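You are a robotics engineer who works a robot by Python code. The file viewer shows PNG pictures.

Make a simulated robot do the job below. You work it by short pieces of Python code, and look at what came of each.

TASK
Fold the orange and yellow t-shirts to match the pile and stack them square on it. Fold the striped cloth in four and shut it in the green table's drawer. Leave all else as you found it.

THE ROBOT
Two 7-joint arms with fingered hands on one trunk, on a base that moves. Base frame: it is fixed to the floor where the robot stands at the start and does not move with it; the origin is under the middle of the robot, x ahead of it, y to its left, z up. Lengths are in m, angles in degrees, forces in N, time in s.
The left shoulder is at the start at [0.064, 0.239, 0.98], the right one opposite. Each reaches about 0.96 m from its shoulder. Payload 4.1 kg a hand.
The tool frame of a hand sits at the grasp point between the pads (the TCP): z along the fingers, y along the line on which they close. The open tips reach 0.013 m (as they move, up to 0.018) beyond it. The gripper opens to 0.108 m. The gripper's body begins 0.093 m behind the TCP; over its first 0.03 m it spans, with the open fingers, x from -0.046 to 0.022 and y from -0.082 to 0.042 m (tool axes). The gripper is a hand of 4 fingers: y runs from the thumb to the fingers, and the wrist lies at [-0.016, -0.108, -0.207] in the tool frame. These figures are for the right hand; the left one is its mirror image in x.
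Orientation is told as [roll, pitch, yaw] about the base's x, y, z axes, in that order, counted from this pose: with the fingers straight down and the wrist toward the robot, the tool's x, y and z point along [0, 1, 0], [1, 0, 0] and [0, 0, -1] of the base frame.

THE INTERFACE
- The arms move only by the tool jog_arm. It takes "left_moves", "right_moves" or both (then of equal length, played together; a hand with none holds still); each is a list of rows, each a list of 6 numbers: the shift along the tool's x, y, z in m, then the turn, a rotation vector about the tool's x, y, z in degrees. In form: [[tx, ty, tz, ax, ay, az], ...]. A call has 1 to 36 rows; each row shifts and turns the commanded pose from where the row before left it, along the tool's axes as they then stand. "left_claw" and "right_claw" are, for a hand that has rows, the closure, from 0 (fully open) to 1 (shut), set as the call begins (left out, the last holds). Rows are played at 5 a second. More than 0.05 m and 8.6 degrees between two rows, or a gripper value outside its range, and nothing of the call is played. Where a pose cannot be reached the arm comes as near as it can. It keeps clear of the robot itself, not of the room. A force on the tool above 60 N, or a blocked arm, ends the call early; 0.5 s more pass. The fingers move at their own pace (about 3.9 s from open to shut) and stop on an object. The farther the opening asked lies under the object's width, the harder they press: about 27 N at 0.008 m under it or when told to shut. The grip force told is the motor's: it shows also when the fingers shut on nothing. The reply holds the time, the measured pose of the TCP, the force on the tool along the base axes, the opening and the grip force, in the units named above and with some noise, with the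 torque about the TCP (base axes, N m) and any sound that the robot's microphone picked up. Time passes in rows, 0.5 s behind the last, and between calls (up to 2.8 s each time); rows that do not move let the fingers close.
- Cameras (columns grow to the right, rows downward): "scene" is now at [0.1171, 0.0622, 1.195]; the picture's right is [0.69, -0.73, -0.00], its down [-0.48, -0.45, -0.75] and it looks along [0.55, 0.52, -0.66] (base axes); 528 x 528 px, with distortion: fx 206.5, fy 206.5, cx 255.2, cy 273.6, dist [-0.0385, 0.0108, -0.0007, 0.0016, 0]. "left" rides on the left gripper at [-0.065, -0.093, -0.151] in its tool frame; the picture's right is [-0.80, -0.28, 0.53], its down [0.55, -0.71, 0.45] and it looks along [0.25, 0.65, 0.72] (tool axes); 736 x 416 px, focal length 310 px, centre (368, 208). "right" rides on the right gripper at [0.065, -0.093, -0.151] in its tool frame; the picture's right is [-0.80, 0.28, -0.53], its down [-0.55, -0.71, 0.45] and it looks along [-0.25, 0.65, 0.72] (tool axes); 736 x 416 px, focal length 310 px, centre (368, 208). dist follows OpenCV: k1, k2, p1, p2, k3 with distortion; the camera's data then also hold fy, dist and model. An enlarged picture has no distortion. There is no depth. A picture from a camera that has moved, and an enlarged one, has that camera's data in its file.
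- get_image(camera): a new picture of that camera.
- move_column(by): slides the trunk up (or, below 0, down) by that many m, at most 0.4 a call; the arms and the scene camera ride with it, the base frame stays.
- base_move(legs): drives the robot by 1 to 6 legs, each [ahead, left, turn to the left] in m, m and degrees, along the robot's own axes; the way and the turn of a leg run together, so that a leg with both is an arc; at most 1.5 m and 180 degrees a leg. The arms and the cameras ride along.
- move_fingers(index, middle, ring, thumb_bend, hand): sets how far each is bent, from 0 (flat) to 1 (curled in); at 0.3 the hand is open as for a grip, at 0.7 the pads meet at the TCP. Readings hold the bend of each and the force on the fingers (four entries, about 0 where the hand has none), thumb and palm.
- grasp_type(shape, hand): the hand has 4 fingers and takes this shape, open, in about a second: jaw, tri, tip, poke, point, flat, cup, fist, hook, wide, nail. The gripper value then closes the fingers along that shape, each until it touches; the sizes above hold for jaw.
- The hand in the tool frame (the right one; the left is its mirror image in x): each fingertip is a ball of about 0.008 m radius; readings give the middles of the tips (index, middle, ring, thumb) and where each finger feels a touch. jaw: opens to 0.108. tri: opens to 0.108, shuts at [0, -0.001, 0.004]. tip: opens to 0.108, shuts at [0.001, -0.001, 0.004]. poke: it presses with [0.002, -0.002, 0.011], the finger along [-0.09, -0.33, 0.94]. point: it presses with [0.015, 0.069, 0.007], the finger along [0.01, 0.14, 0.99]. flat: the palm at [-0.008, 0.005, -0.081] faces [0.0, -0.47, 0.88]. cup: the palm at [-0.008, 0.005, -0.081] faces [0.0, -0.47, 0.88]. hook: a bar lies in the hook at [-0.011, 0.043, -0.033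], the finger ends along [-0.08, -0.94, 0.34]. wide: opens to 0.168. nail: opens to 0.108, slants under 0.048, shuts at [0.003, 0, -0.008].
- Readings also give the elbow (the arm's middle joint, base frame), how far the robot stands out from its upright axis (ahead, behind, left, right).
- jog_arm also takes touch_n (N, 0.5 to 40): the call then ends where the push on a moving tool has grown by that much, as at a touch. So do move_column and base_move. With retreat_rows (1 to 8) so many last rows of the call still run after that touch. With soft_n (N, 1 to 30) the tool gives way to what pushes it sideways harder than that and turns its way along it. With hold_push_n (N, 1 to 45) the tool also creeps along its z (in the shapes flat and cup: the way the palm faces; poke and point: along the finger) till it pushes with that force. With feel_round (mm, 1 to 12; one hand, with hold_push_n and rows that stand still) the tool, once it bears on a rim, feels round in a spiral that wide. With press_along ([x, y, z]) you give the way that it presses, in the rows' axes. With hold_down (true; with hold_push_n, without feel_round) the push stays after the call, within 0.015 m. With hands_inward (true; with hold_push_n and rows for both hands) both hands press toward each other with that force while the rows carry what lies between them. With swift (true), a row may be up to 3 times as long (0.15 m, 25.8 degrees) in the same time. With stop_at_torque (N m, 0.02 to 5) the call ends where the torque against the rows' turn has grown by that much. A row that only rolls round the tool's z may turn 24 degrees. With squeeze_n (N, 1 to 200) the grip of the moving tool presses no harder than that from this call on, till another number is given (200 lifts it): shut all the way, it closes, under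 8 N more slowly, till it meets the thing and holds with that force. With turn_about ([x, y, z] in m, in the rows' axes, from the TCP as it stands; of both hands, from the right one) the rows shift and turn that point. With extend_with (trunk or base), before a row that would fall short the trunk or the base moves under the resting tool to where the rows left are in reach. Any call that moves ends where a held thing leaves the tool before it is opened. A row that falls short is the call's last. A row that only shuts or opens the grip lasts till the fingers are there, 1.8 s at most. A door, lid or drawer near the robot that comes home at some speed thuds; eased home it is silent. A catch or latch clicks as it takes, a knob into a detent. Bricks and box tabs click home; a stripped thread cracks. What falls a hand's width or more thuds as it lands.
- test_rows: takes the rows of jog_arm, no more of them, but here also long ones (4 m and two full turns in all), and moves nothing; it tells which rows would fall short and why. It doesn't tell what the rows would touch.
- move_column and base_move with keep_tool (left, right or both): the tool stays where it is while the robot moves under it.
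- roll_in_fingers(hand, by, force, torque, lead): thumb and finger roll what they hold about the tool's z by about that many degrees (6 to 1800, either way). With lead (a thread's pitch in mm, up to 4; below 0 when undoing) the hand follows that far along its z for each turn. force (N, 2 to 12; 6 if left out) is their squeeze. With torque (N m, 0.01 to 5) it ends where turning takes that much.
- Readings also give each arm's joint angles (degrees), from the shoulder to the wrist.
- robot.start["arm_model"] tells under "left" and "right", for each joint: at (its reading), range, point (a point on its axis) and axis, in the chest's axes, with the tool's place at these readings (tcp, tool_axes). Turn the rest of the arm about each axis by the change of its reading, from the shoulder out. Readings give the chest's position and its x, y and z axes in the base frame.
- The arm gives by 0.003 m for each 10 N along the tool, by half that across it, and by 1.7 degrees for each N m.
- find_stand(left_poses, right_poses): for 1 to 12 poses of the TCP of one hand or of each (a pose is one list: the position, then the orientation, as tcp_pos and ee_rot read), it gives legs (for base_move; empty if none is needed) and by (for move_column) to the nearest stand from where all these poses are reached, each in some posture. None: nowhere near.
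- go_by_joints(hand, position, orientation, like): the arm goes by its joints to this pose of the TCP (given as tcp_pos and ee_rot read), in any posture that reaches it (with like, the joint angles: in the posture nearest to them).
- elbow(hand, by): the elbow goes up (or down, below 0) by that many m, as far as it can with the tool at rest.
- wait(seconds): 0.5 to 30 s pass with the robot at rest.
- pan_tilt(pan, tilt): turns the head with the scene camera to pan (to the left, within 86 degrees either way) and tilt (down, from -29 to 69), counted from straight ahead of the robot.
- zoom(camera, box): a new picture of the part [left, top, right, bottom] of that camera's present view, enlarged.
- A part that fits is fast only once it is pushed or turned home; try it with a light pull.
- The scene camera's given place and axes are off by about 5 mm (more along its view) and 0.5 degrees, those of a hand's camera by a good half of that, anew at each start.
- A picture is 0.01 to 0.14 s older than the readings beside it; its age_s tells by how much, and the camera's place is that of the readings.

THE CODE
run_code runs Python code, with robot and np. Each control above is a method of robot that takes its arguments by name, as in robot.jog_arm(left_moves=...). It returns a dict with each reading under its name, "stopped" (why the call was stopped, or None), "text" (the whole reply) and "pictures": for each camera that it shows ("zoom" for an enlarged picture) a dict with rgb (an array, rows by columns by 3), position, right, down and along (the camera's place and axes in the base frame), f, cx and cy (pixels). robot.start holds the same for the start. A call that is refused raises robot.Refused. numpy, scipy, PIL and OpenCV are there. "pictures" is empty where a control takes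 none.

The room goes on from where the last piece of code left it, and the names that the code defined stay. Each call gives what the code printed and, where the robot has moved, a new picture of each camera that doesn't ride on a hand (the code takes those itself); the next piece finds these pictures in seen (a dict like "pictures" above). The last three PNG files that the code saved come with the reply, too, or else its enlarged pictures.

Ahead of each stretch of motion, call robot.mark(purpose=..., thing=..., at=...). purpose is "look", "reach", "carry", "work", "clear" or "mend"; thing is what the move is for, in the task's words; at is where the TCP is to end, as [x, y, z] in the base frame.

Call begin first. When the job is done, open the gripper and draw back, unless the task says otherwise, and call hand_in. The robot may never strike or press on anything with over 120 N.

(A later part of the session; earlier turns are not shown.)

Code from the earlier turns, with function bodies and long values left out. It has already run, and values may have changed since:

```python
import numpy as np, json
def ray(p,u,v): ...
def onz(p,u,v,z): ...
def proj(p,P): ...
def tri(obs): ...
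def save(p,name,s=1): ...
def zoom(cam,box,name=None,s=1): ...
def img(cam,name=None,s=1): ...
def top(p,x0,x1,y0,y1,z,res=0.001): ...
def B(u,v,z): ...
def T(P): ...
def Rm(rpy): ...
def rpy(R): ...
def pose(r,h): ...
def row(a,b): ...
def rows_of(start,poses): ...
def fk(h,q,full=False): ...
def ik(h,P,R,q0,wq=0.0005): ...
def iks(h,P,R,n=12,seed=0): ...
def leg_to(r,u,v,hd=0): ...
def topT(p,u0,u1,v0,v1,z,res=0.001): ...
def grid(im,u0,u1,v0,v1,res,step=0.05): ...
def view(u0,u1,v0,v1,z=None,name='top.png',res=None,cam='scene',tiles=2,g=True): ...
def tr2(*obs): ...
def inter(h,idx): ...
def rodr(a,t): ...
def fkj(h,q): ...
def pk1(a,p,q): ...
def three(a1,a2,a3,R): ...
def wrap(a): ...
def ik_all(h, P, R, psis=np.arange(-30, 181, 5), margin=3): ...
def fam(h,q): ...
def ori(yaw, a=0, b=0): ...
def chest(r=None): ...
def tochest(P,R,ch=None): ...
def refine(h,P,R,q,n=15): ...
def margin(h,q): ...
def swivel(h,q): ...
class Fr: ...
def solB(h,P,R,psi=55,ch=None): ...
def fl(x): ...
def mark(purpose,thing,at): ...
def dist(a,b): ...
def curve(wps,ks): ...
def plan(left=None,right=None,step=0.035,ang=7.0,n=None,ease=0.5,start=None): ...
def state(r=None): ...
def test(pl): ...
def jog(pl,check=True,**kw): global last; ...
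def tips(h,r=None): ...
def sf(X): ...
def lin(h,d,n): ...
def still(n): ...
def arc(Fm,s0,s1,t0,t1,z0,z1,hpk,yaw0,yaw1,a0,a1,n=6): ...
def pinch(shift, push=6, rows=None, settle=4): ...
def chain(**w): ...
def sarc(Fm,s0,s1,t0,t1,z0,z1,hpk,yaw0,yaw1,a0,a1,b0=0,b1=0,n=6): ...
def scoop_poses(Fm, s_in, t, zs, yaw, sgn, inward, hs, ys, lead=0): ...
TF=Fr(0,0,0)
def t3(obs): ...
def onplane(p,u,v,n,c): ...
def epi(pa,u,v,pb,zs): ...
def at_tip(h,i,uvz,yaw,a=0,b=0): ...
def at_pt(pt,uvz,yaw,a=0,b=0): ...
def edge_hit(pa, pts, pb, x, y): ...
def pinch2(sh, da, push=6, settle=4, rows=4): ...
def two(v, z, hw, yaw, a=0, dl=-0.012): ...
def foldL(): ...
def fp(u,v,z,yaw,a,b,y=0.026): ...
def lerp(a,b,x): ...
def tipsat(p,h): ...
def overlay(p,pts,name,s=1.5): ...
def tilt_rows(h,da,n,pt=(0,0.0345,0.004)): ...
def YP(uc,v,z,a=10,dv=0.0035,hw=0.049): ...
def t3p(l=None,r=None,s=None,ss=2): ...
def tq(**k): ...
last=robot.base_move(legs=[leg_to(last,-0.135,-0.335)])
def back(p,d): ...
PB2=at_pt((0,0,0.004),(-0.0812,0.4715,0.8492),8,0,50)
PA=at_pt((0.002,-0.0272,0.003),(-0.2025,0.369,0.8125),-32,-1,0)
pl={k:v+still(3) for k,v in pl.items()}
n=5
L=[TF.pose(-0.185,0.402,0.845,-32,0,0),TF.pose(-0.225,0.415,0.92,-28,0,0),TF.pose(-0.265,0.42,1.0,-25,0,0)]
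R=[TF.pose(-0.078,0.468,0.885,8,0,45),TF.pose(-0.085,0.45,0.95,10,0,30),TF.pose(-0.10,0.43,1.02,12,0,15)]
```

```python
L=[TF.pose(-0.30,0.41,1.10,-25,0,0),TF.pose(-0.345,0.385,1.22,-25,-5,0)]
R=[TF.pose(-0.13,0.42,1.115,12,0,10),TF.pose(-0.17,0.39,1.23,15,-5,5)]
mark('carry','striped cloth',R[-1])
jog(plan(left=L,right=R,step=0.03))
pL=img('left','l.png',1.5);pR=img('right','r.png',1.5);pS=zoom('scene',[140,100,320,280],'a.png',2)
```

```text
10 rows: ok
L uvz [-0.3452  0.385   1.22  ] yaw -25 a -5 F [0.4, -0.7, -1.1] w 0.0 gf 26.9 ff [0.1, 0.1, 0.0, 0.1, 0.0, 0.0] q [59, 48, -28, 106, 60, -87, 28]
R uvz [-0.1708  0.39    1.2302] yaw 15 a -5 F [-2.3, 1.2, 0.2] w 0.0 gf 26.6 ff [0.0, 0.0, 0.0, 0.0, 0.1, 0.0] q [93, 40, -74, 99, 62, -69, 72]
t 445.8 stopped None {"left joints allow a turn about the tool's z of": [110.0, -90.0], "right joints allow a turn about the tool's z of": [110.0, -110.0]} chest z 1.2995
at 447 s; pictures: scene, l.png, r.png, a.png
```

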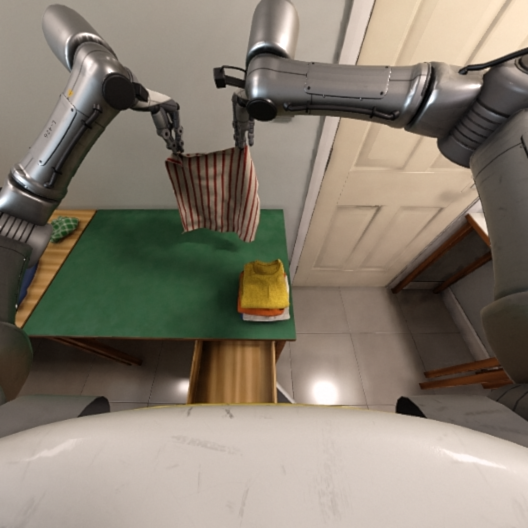

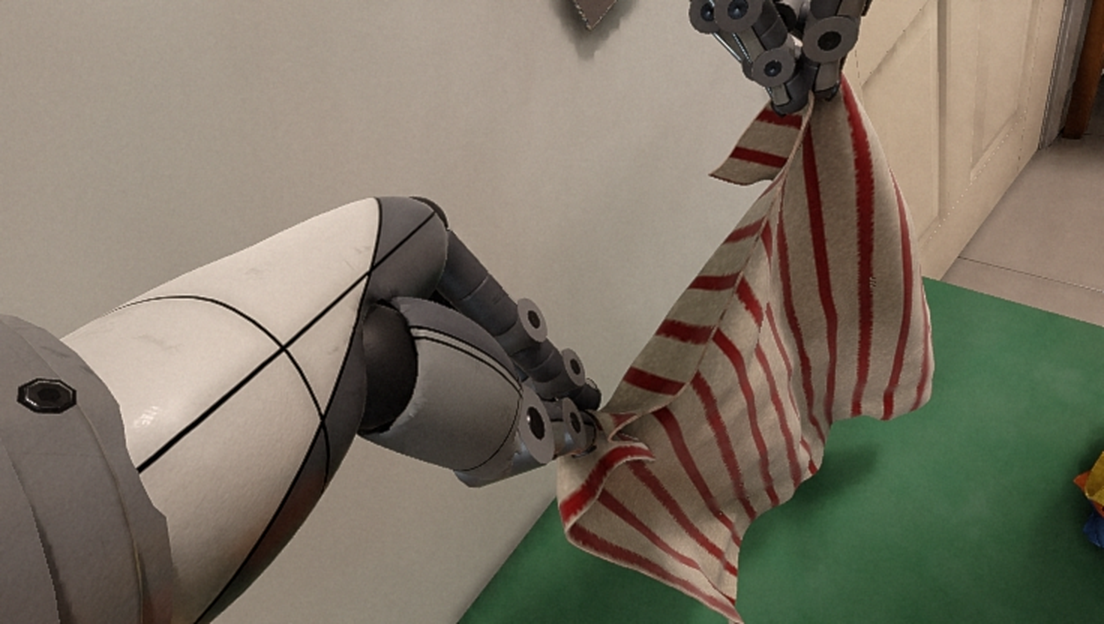

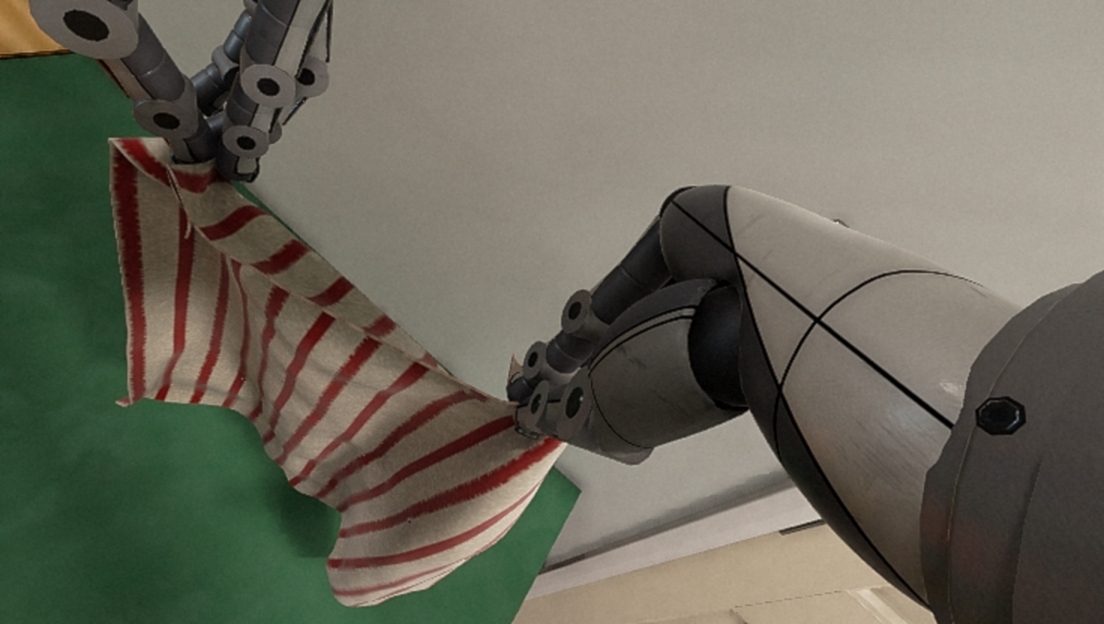

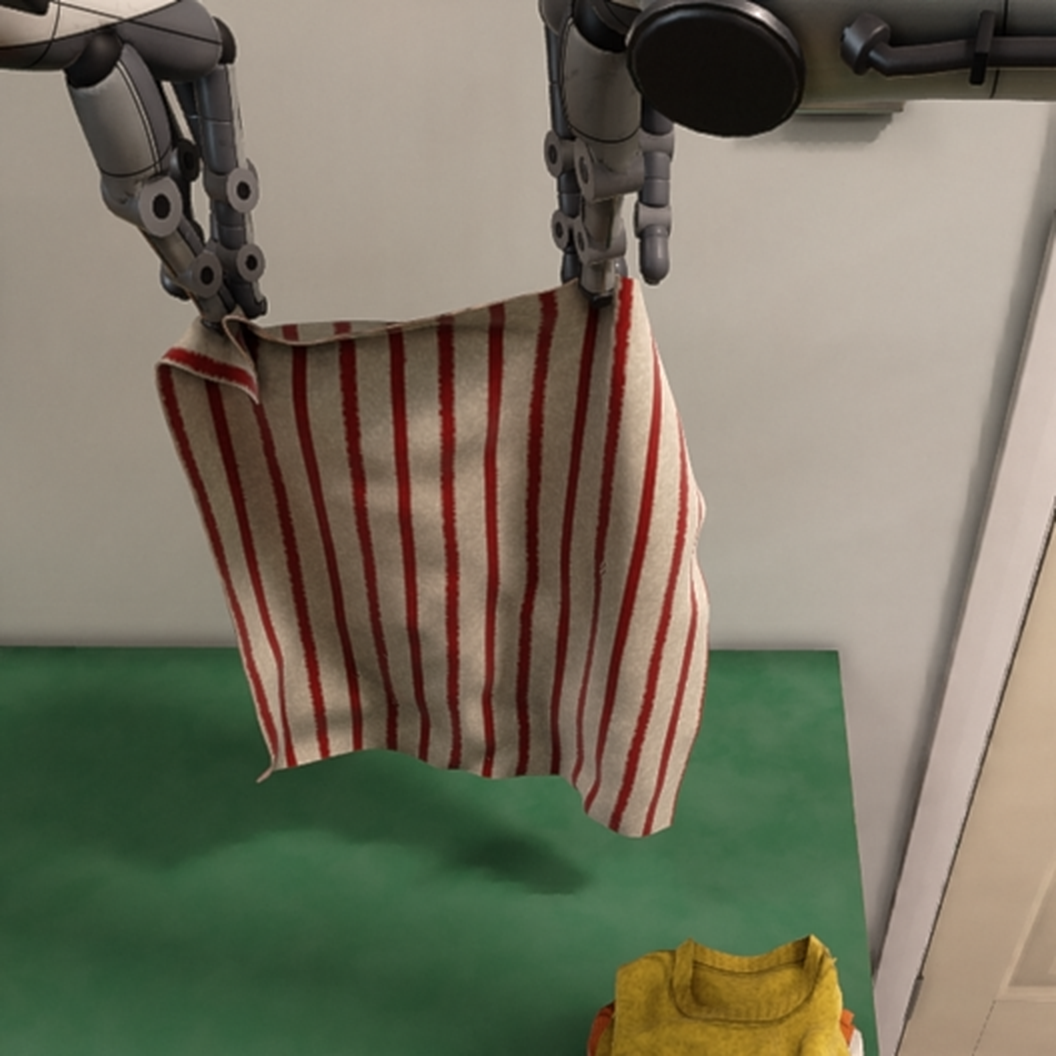

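```python
cL=zoom('left',[440,0,660,290],'l.png',1.5);cR=zoom('right',[190,200,420,415],'r.png',1.5);cS=zoom('scene',[215,130,290,250],'a.png',2)
print('bottom left',t3p(None,(118,403),(258,781)))
print('s5 bottom',t3p(None,(268,436),(392,750)))
print('s13 bottom',t3p((888,418),None,(620,830)))
```

```text
bottom left (array([-0.4056,  0.3498,  0.9371]), array([0.0086, 0.0086]))
s5 bottom (array([-0.3249,  0.4066,  0.9127]), array([0.0142, 0.0142]))
s13 bottom (array([-0.1824,  0.3758,  0.8654]), array([0.0018, 0.0018]))
at 451 s; pictures: l.png, r.png, a.png
```

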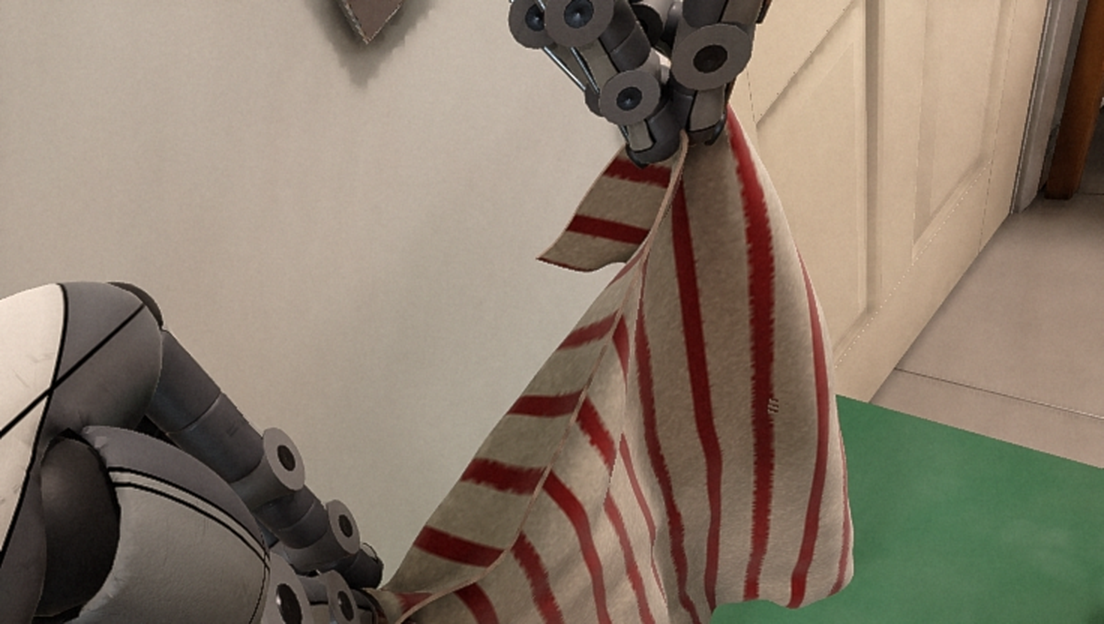

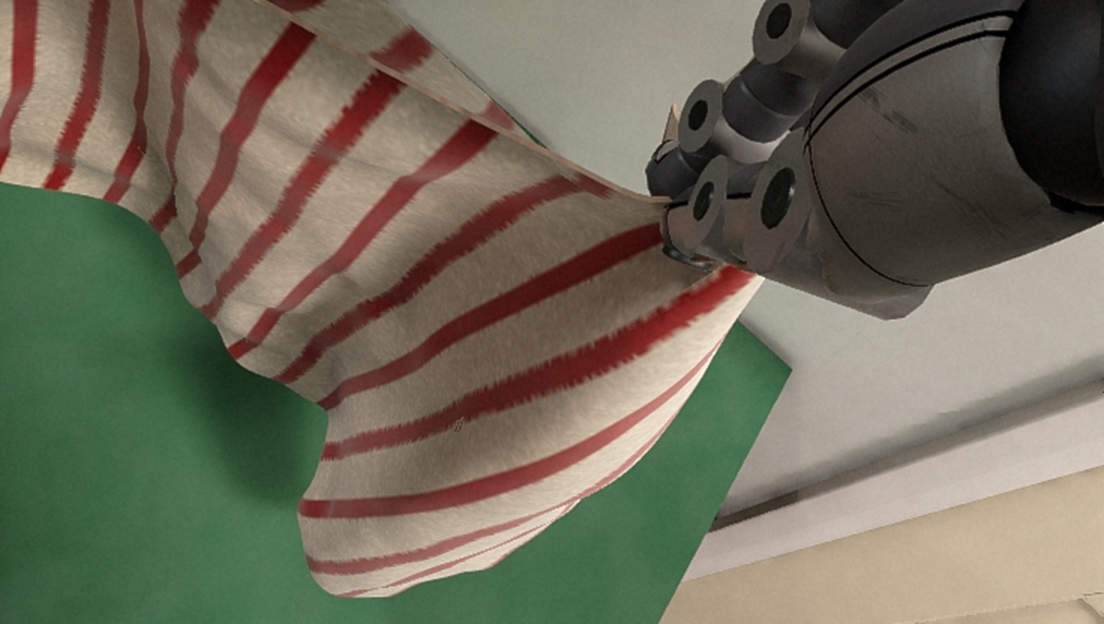

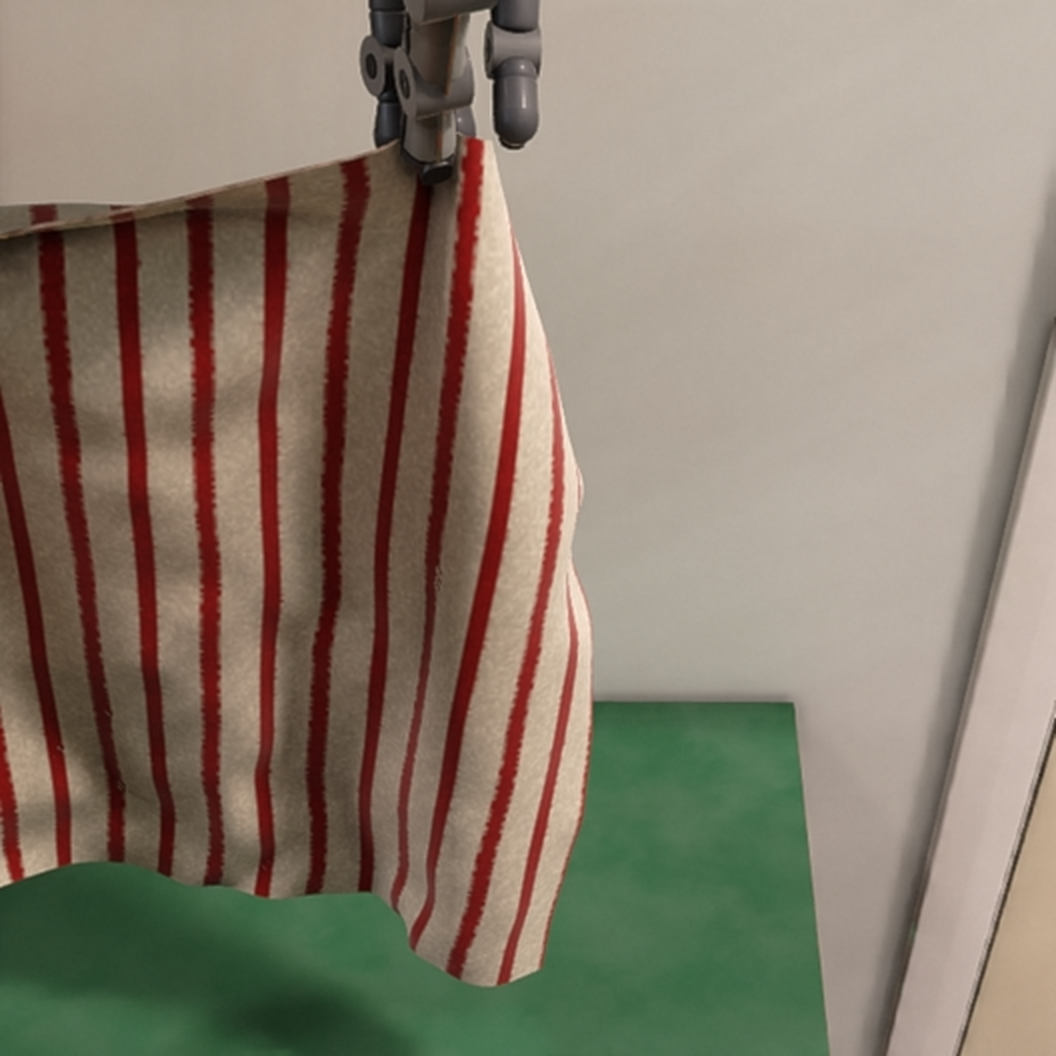

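```python
mark('carry','striped cloth',TF.pose(-0.655,0.275,1.23,15,-5,5))
last=robot.base_move(legs=[leg_to(last,-0.62,-0.45)]);state()
def hem(th,r,uL,vL,zL,b,yawR=12,yawL=-25,bL=0):
    return TF.pose(uL,vL,zL,yawL,-5,bL),TF.pose(uL+r*np.cos(np.radians(th)),vL+0.003,zL-r*np.sin(np.radians(th)),yawR,-3,b)
w=[hem(15,0.172,-0.795,0.245,1.24,22,bL=-3),hem(35,0.17,-0.755,0.22,1.255,40,bL=-6),hem(56,0.168,-0.72,0.20,1.265,58,bL=-8),hem(76,0.168,-0.70,0.19,1.27,72,bL=-10)]
print(chain(left=[x[0] for x in w],right=[x[1] for x in w]))
print(chain(left=[x[0] for x in w]+[w[-1][0]],right=[x[1] for x in w]+[hem(78,0.29,-0.70,0.19,1.27,72)[1]]))
```

```text
L uvz [-0.8179  0.2771  1.2199] yaw -26 a -5 F [0.8, -0.5, -0.6] w 0.0 gf 26.9 ff [0.1, 0.0, 0.0, 0.1, 0.0, 0.0] q [59, 48, -28, 106, 60, -87, 28]
R uvz [-0.6431  0.2793  1.2302] yaw 14 a -5 F [-0.8, 1.4, -0.4] w 0.0 gf 26.6 ff [0.0, 0.1, 0.1, 0.0, 0.0, 0.1] q [93, 40, -74, 99, 62, -69, 72]
t 454.8 stopped None {} chest z 1.2995
4 rows: ok
True
5 rows: ok
True
at 455 s; pictures: scene
```

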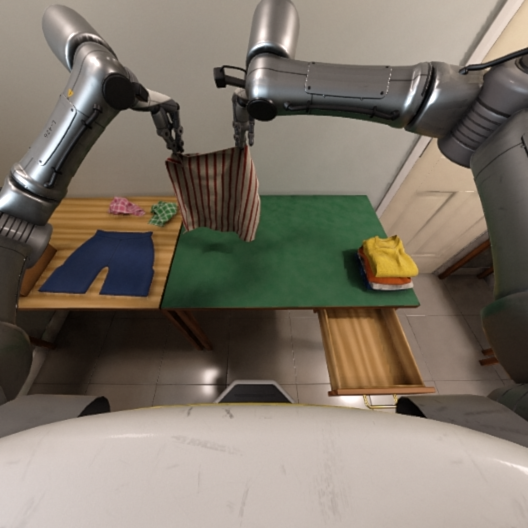

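```python
mark('mend','striped cloth',w[-1][1])
jog(plan(left=[x[0] for x in w],right=[x[1] for x in w],step=0.03,ang=6))
pL=img('left','l.png',1.5);pR=img('right','r.png',1.5);pS=zoom('scene',[150,110,330,290],'a.png',2)
```

```text
13 rows: ok
L uvz [-0.6999  0.1898  1.27  ] yaw -25 a -5 F [0.2, -0.5, -1.7] w 0.0 gf 27.1 ff [0.0, 0.0, 0.1, 0.1, 0.0, 0.1] q [64, 42, -27, 119, 63, -96, 50]
R uvz [-0.66    0.1935  1.1071] yaw 12 a -3 F [0.2, 1.0, 0.9] w 0.0 gf 27.3 ff [0.1, 0.1, 0.0, 0.0, 0.1, 0.1] q [46, 42, -55, 109, 52, -19, 87]
t 459.4 stopped None {"left joints allow a turn about the tool's z of": [200.0, -160.0], "right joints allow a turn about the tool's z of": [170.0, -360.0]} chest z 1.2991
at 461 s; pictures: scene, l.png, r.png, a.png
```

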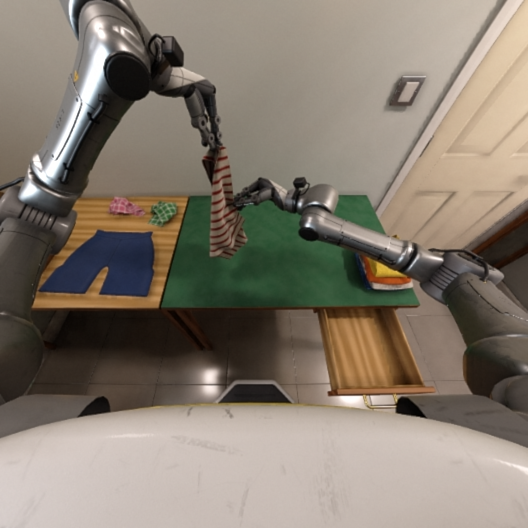

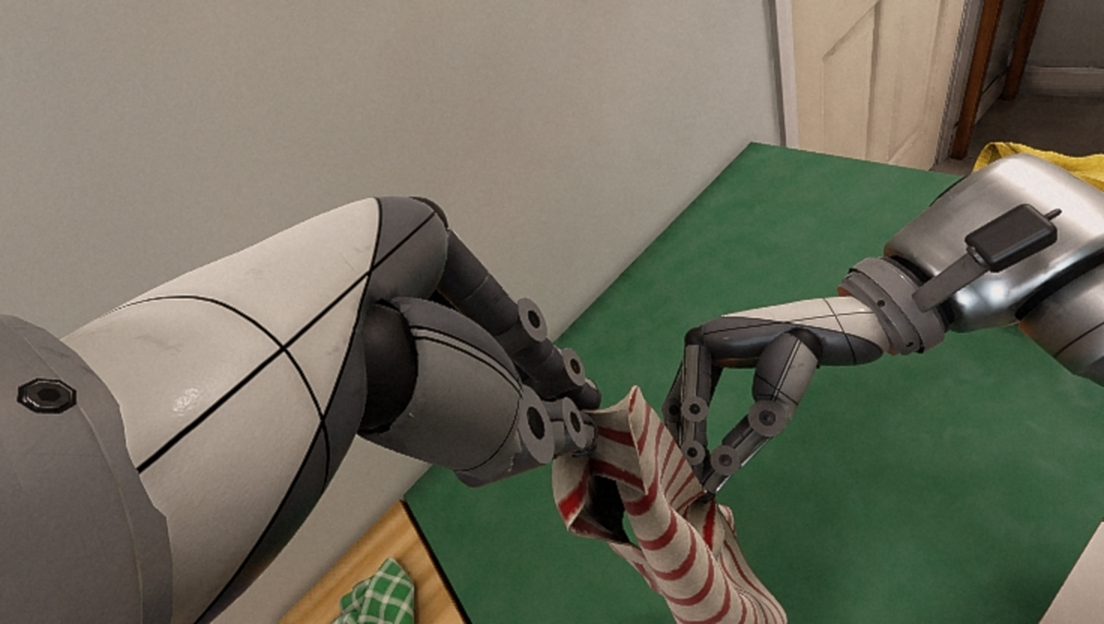

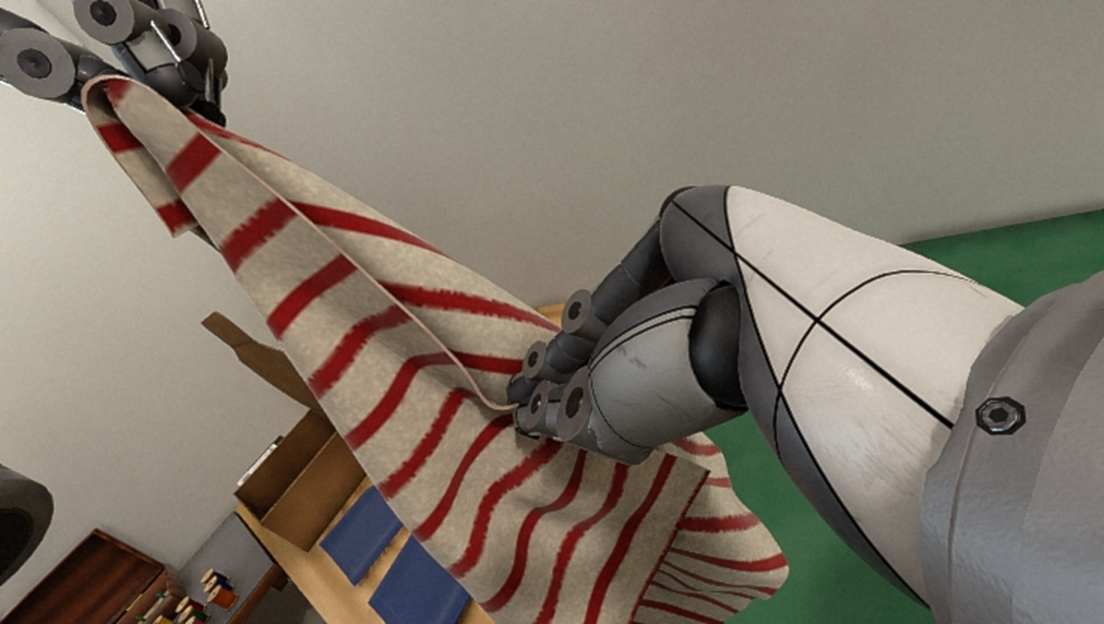

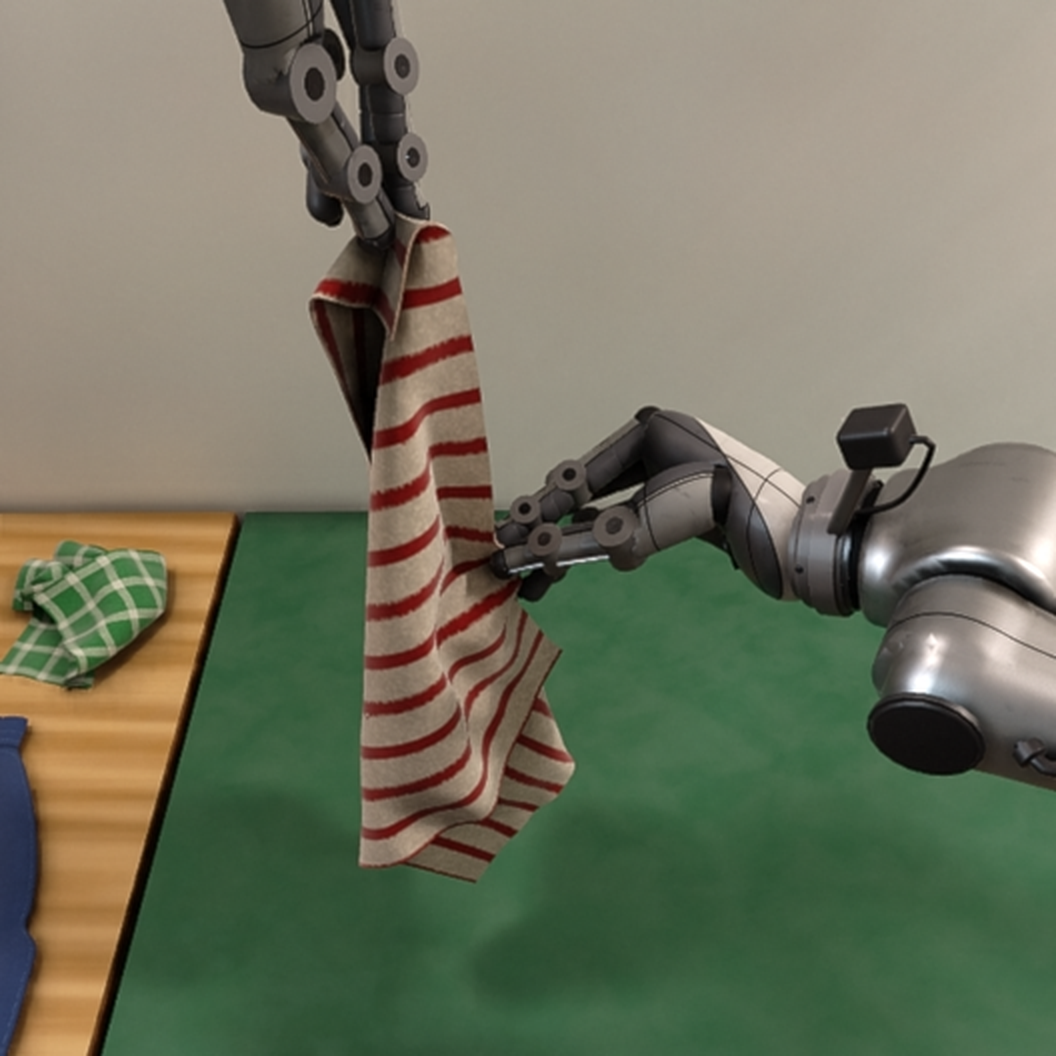

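```python
cR=zoom('right',[320,230,520,400],'r.png',1.5);cS=zoom('scene',[220,190,260,240],'a.png',2);cL=zoom('left',[420,270,540,400],'l.png',1.5)
print('B',t3p((727,505),(709,471),(562,650)),t3p(None,(709,471),(562,650)))
print('s14',t3p(None,(667,457),(541,634)))
print(tips('right').round(4))
```

```text
B (array([-0.6438,  0.2076,  1.0233]), array([0.0175, 0.0142, 0.0051])) (array([-0.645 ,  0.2267,  1.0123]), array([0.0007, 0.0007]))
s14 (array([-0.6567,  0.2207,  1.0305]), array([0., 0.]))
[[-0.6668  0.1926  1.1144]
 [-0.6622  0.1947  1.0978]
 [-0.6515  0.1964  1.0804]
 [-0.6632  0.1871  1.1072]]
at 461 s; pictures: r.png, a.png, l.png
```

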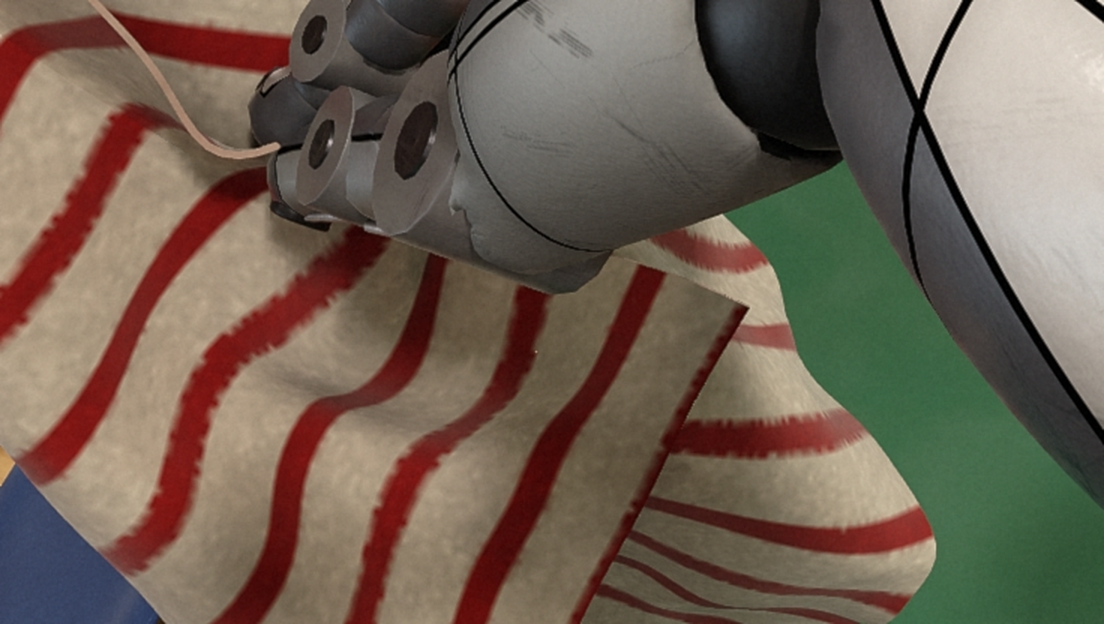

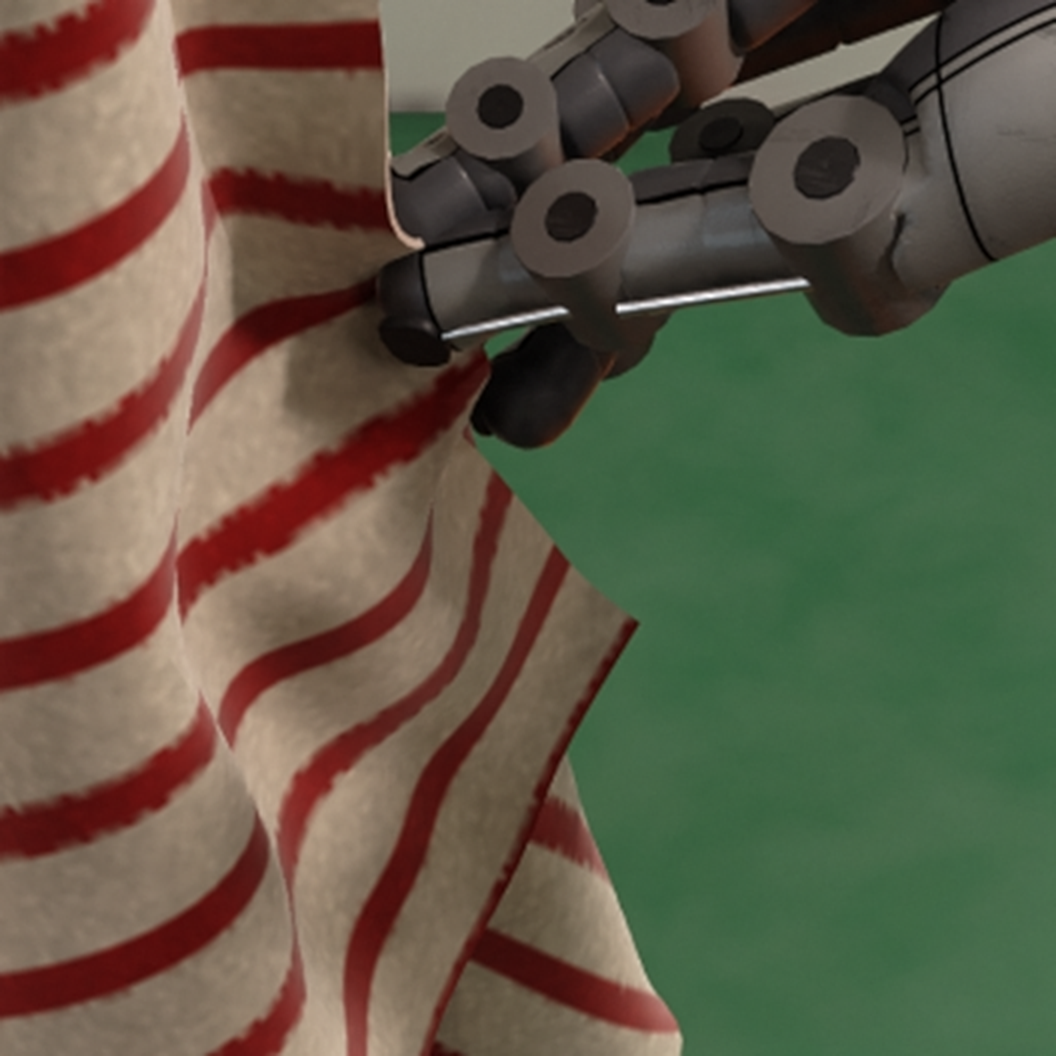

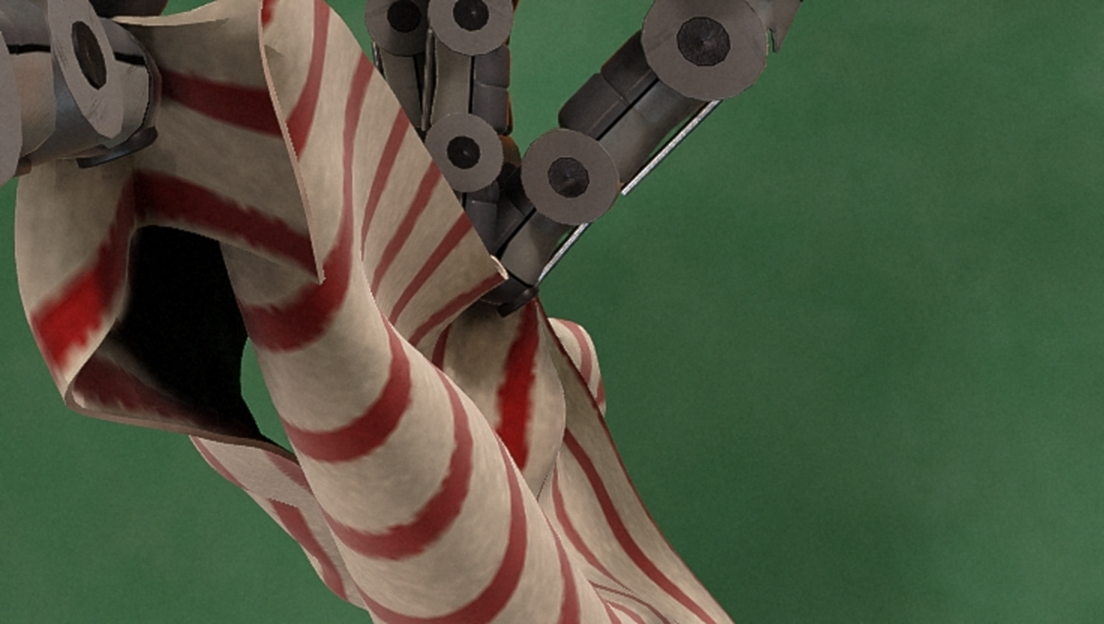

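```python
g=TF.pose(-0.657,0.213,1.045,14,-3,72)
mark('mend','striped cloth',g)
pl=plan(right=[TF.pose(-0.659,0.203,1.092,13,-3,72),g],n=7)
pl['right_moves']=still(2)+pl['right_moves']
jog(pl,right_claw=0.66)
print(tips('right').round(4))
pL=img('left','l.png',1.5);pR=img('right','r.png',1.5);pS=zoom('scene',[190,170,290,270],'a.png',2)
```

```text
9 rows: ok
L uvz [-0.6994  0.19    1.27  ] yaw -25 a -5 F [0.6, -0.8, -1.1] w 0.0 gf 27.4 ff [0.1, 0.1, 0.0, 0.0, 0.0, 0.0] q [64, 42, -27, 119, 63, -96, 50]
R uvz [-0.6563  0.2128  1.045 ] yaw 14 a -3 F [-1.9, 0.5, 2.5] w 0.0365 gf 0.1 ff [0.1, 0.0, 0.1, 0.1, 0.1, 0.0] q [52, 43, -68, 100, 64, -4, 76]
t 465.0 stopped None {"right joints allow a turn about the tool's z of": [160.0, -90.0]} chest z 1.2991
[[-0.6686  0.236   1.0537]
 [-0.6635  0.2399  1.0356]
 [-0.6546  0.2412  1.0198]
 [-0.6521  0.1854  1.0406]]
at 466 s; pictures: scene, l.png, r.png, a.png
```

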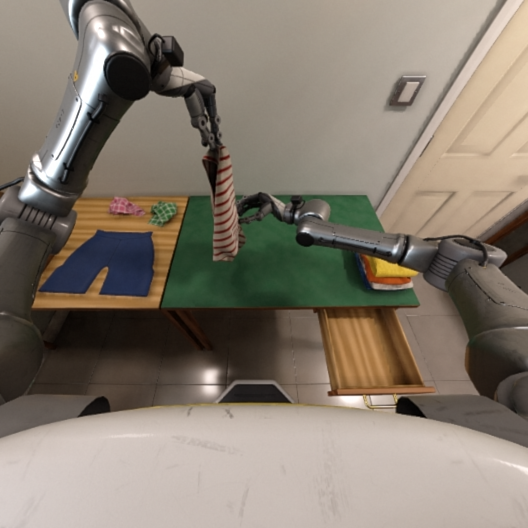

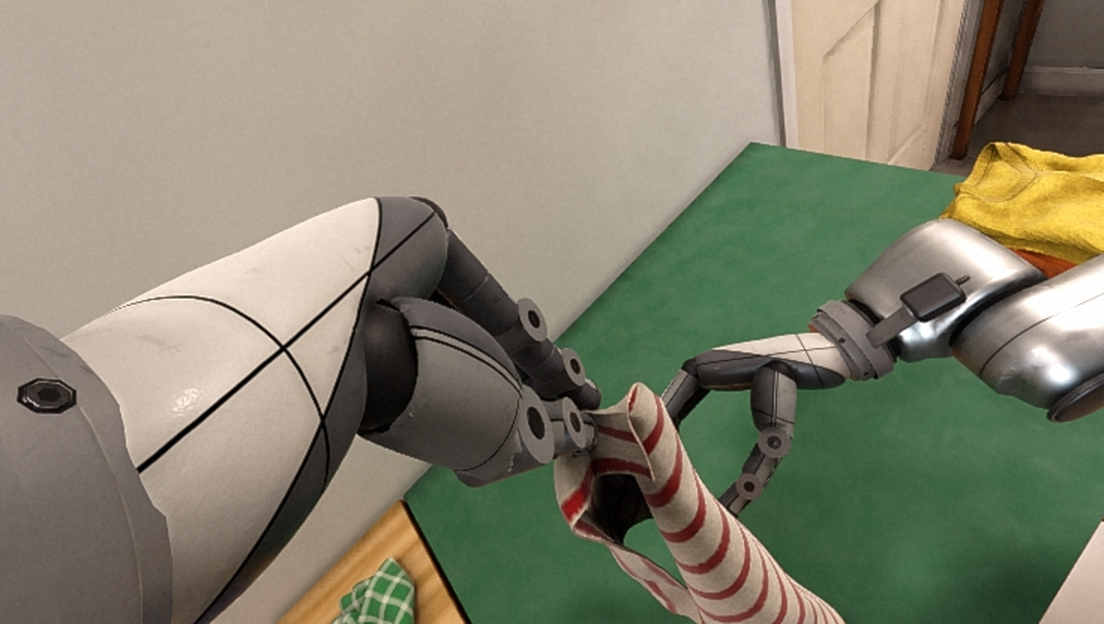

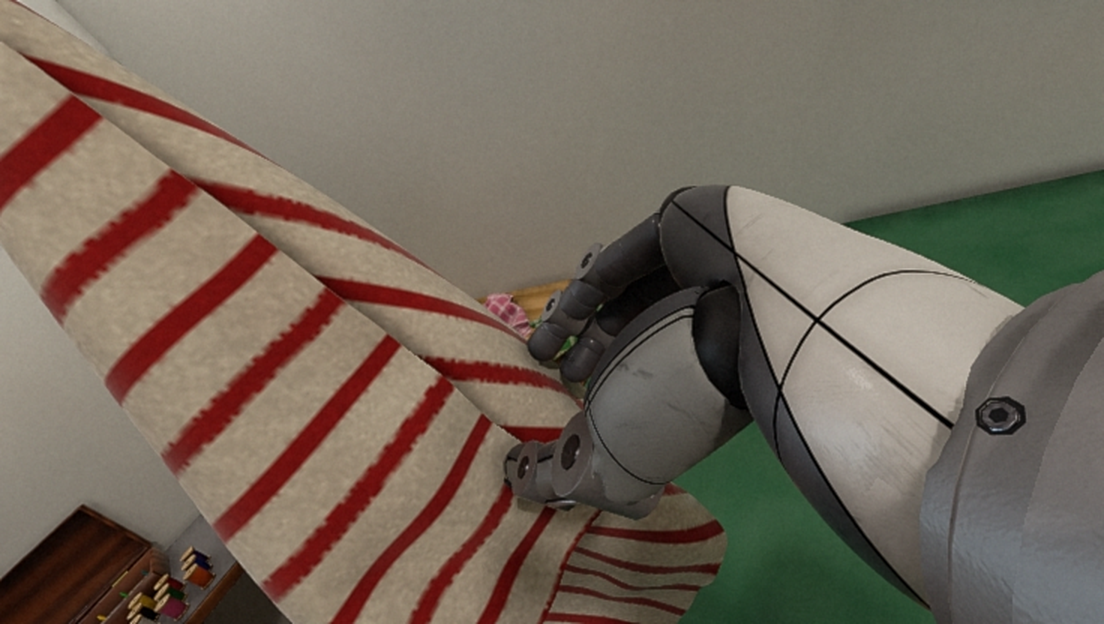

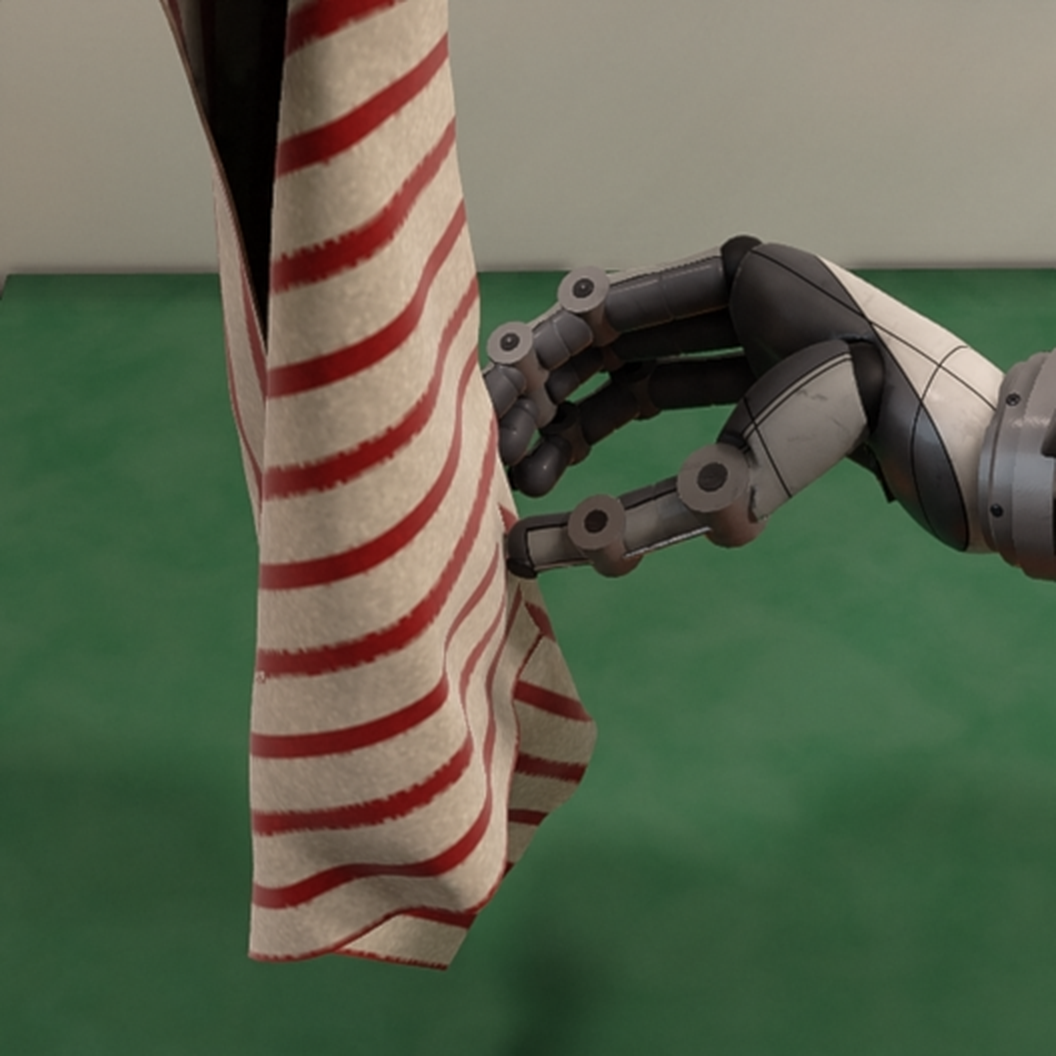

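```python
cR=zoom('right',[200,180,500,416],'r.png',1.5);cS=zoom('scene',[225,205,260,250],'a.png',2);cL=zoom('left',[400,250,600,416],'l.png',1.5)
```

```text
at 466 s; pictures: r.png, a.png, l.png
```

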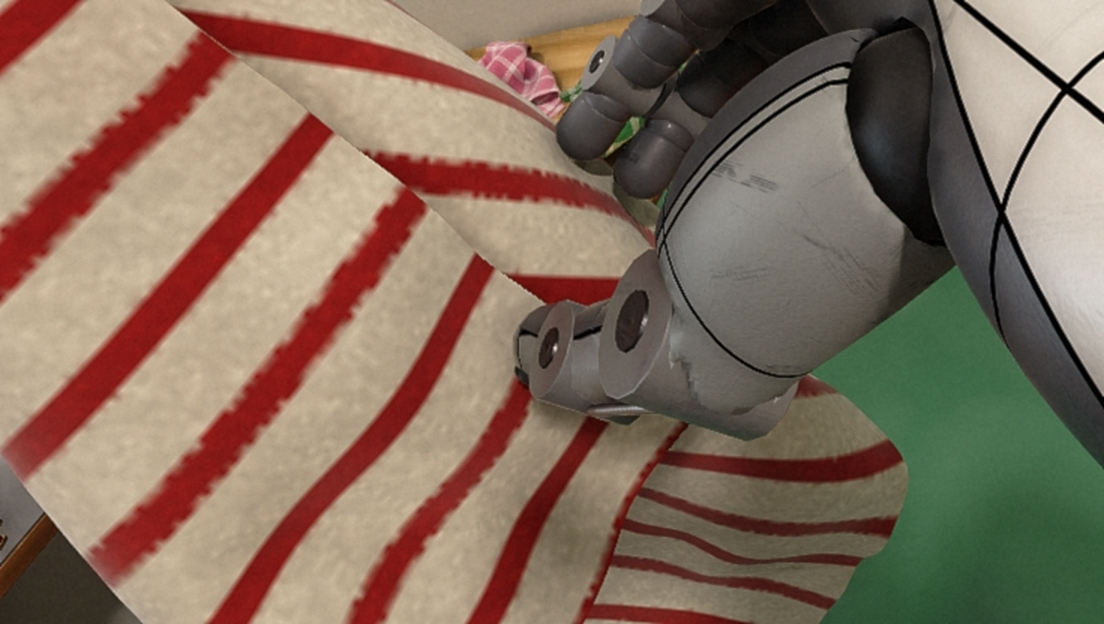

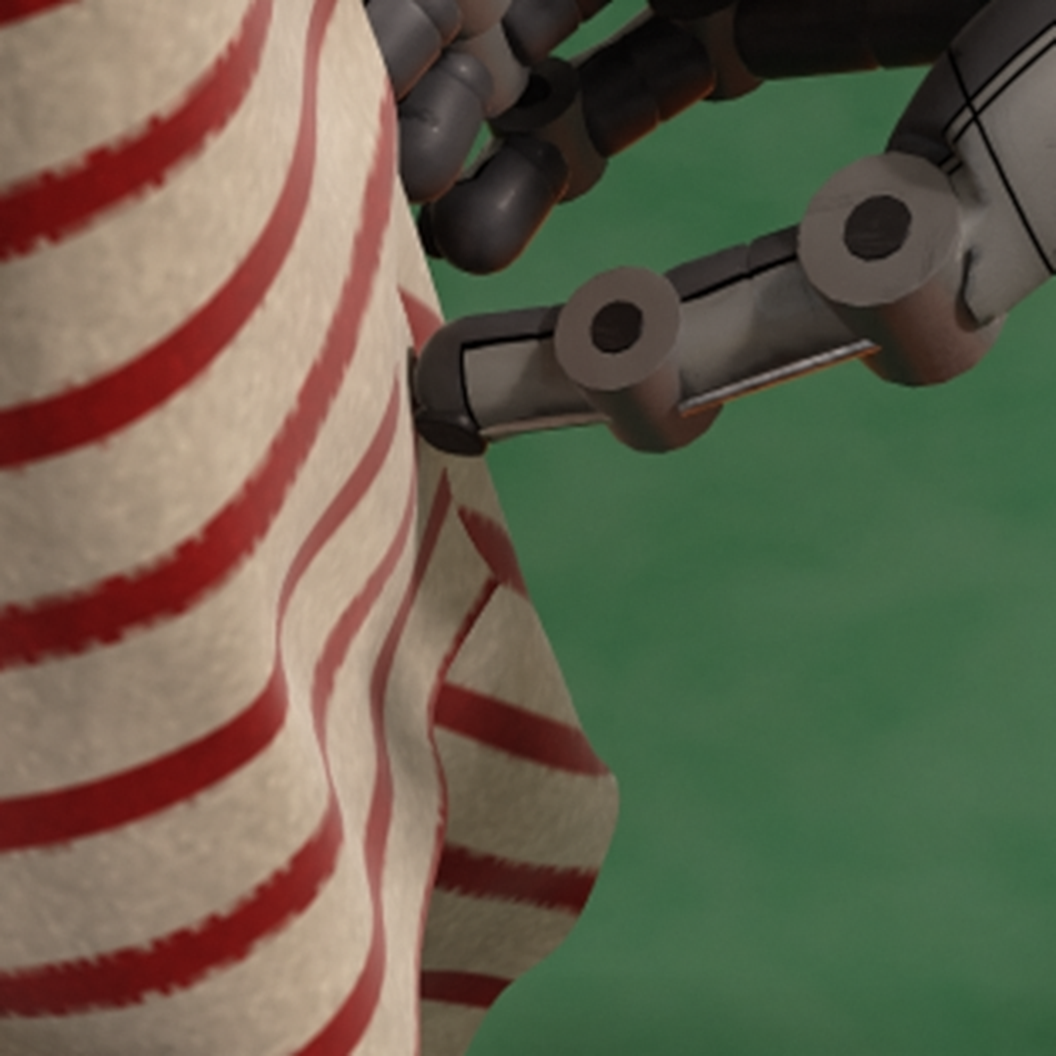

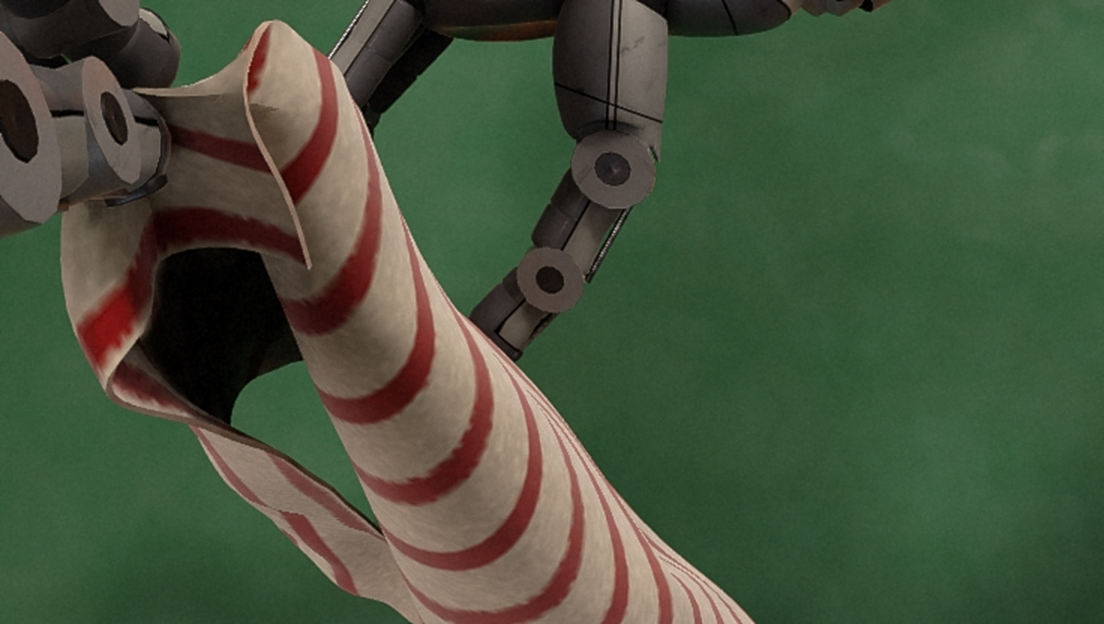

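```python
def tq(**k):
    sc={'cS':2,'cL':1.5,'cR':1.5}
    return t3([(globals()[n],x/sc[n],y/sc[n]) for n,(x,y) in k.items()])
print('far cone bottom1',tq(cS=(612,772),cR=(900,452)))
print('far cone bottom2',tq(cS=(585,895),cR=(895,525)))
def onray(p,x,y,ds): 
    o=np.array(p['position']);d=ray(p,x,y);return [T(o+d*s).round(3) for s in ds]
def cross(pa,x,y,pb,pts):
    o=np.array(pa['position']);d=ray(pa,x,y);best=None
    for s in np.arange(0.08,1.0,0.0005):
        X=o+d*s;q=proj(pb,[X])[0]
        for a,b in zip(pts[:-1],pts[1:]):
            a=np.array(a,float);b=np.array(b,float);t=np.clip((q-a)@(b-a)/((b-a)@(b-a)),0,1);e=np.linalg.norm(a+t*(b-a)-q)
            if best is None or e<best[0]: best=(round(e,1),T(X).round(4))
    return best
S15=lambda L:[(x/1.5,y/1.5) for x,y in L];S2=lambda L:[(x/2,y/2) for x,y in L]
print('B',cross(cS,250,290,cR,S15([(640,490),(685,425),(720,380)])))
print('s14 end',cross(cS,223.5,234,cR,S15([(540,500),(597,422),(640,360)])))
print('BC1',cross(cS,217,355,cR,S15([(585,620),(615,540),(640,490),(685,425)])))
print('BC2',cross(cS,220,410,cR,S15([(560,700),(585,620),(615,540),(640,490),(685,425)])))
print('s12 end',cross(cR,483/1.5,262/1.5,cS,S2([(290,590),(330,510),(380,440),(398,385),(400,340)])))
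print('s11 end',cross(cR,418/1.5,197/1.5,cS,S2([(240,520),(320,380),(370,230),(388,95),(392,40)])))
print('s10 end',cross(cR,320/1.5,124/1.5,cS,S2([(200,340),(290,220),(312,100),(325,0),(335,-60)])))
print('C',cross(pS,447/2,968/2,pR,S15([(500,700),(700,600),(700,700)])))
print(T(np.array(pS['position'])),T(np.array(pR['position'])))
```

```text
far cone bottom1 (array([-0.6462,  0.2335,  0.9165]), array([0.0006, 0.0006]))
far cone bottom2 (array([-0.6502,  0.2183,  0.9024]), array([0.0006, 0.0006]))
B (np.float64(0.1), array([-0.6592,  0.2032,  0.9883]))
s14 end (np.float64(3.9), array([-0.6657,  0.2053,  1.0085]))
BC1 (np.float64(0.1), array([-0.6684,  0.1808,  0.9845]))
BC2 (np.float64(0.2), array([-0.6667,  0.1586,  0.9852]))
s12 end (np.float64(50.7), array([-0.6723,  0.1976,  1.0562]))
s11 end (np.float64(0.7), array([-0.6688,  0.1971,  1.08  ]))
s10 end (np.float64(0.0), array([-0.6735,  0.1957,  1.1045]))
C (np.float64(0.0), array([-0.709 ,  0.209 ,  0.7995]))
[-0.6169 -0.3158  1.4942] [-0.513   0.1463  1.1482]
at 466 s; pictures: none, as the robot has not moved
```

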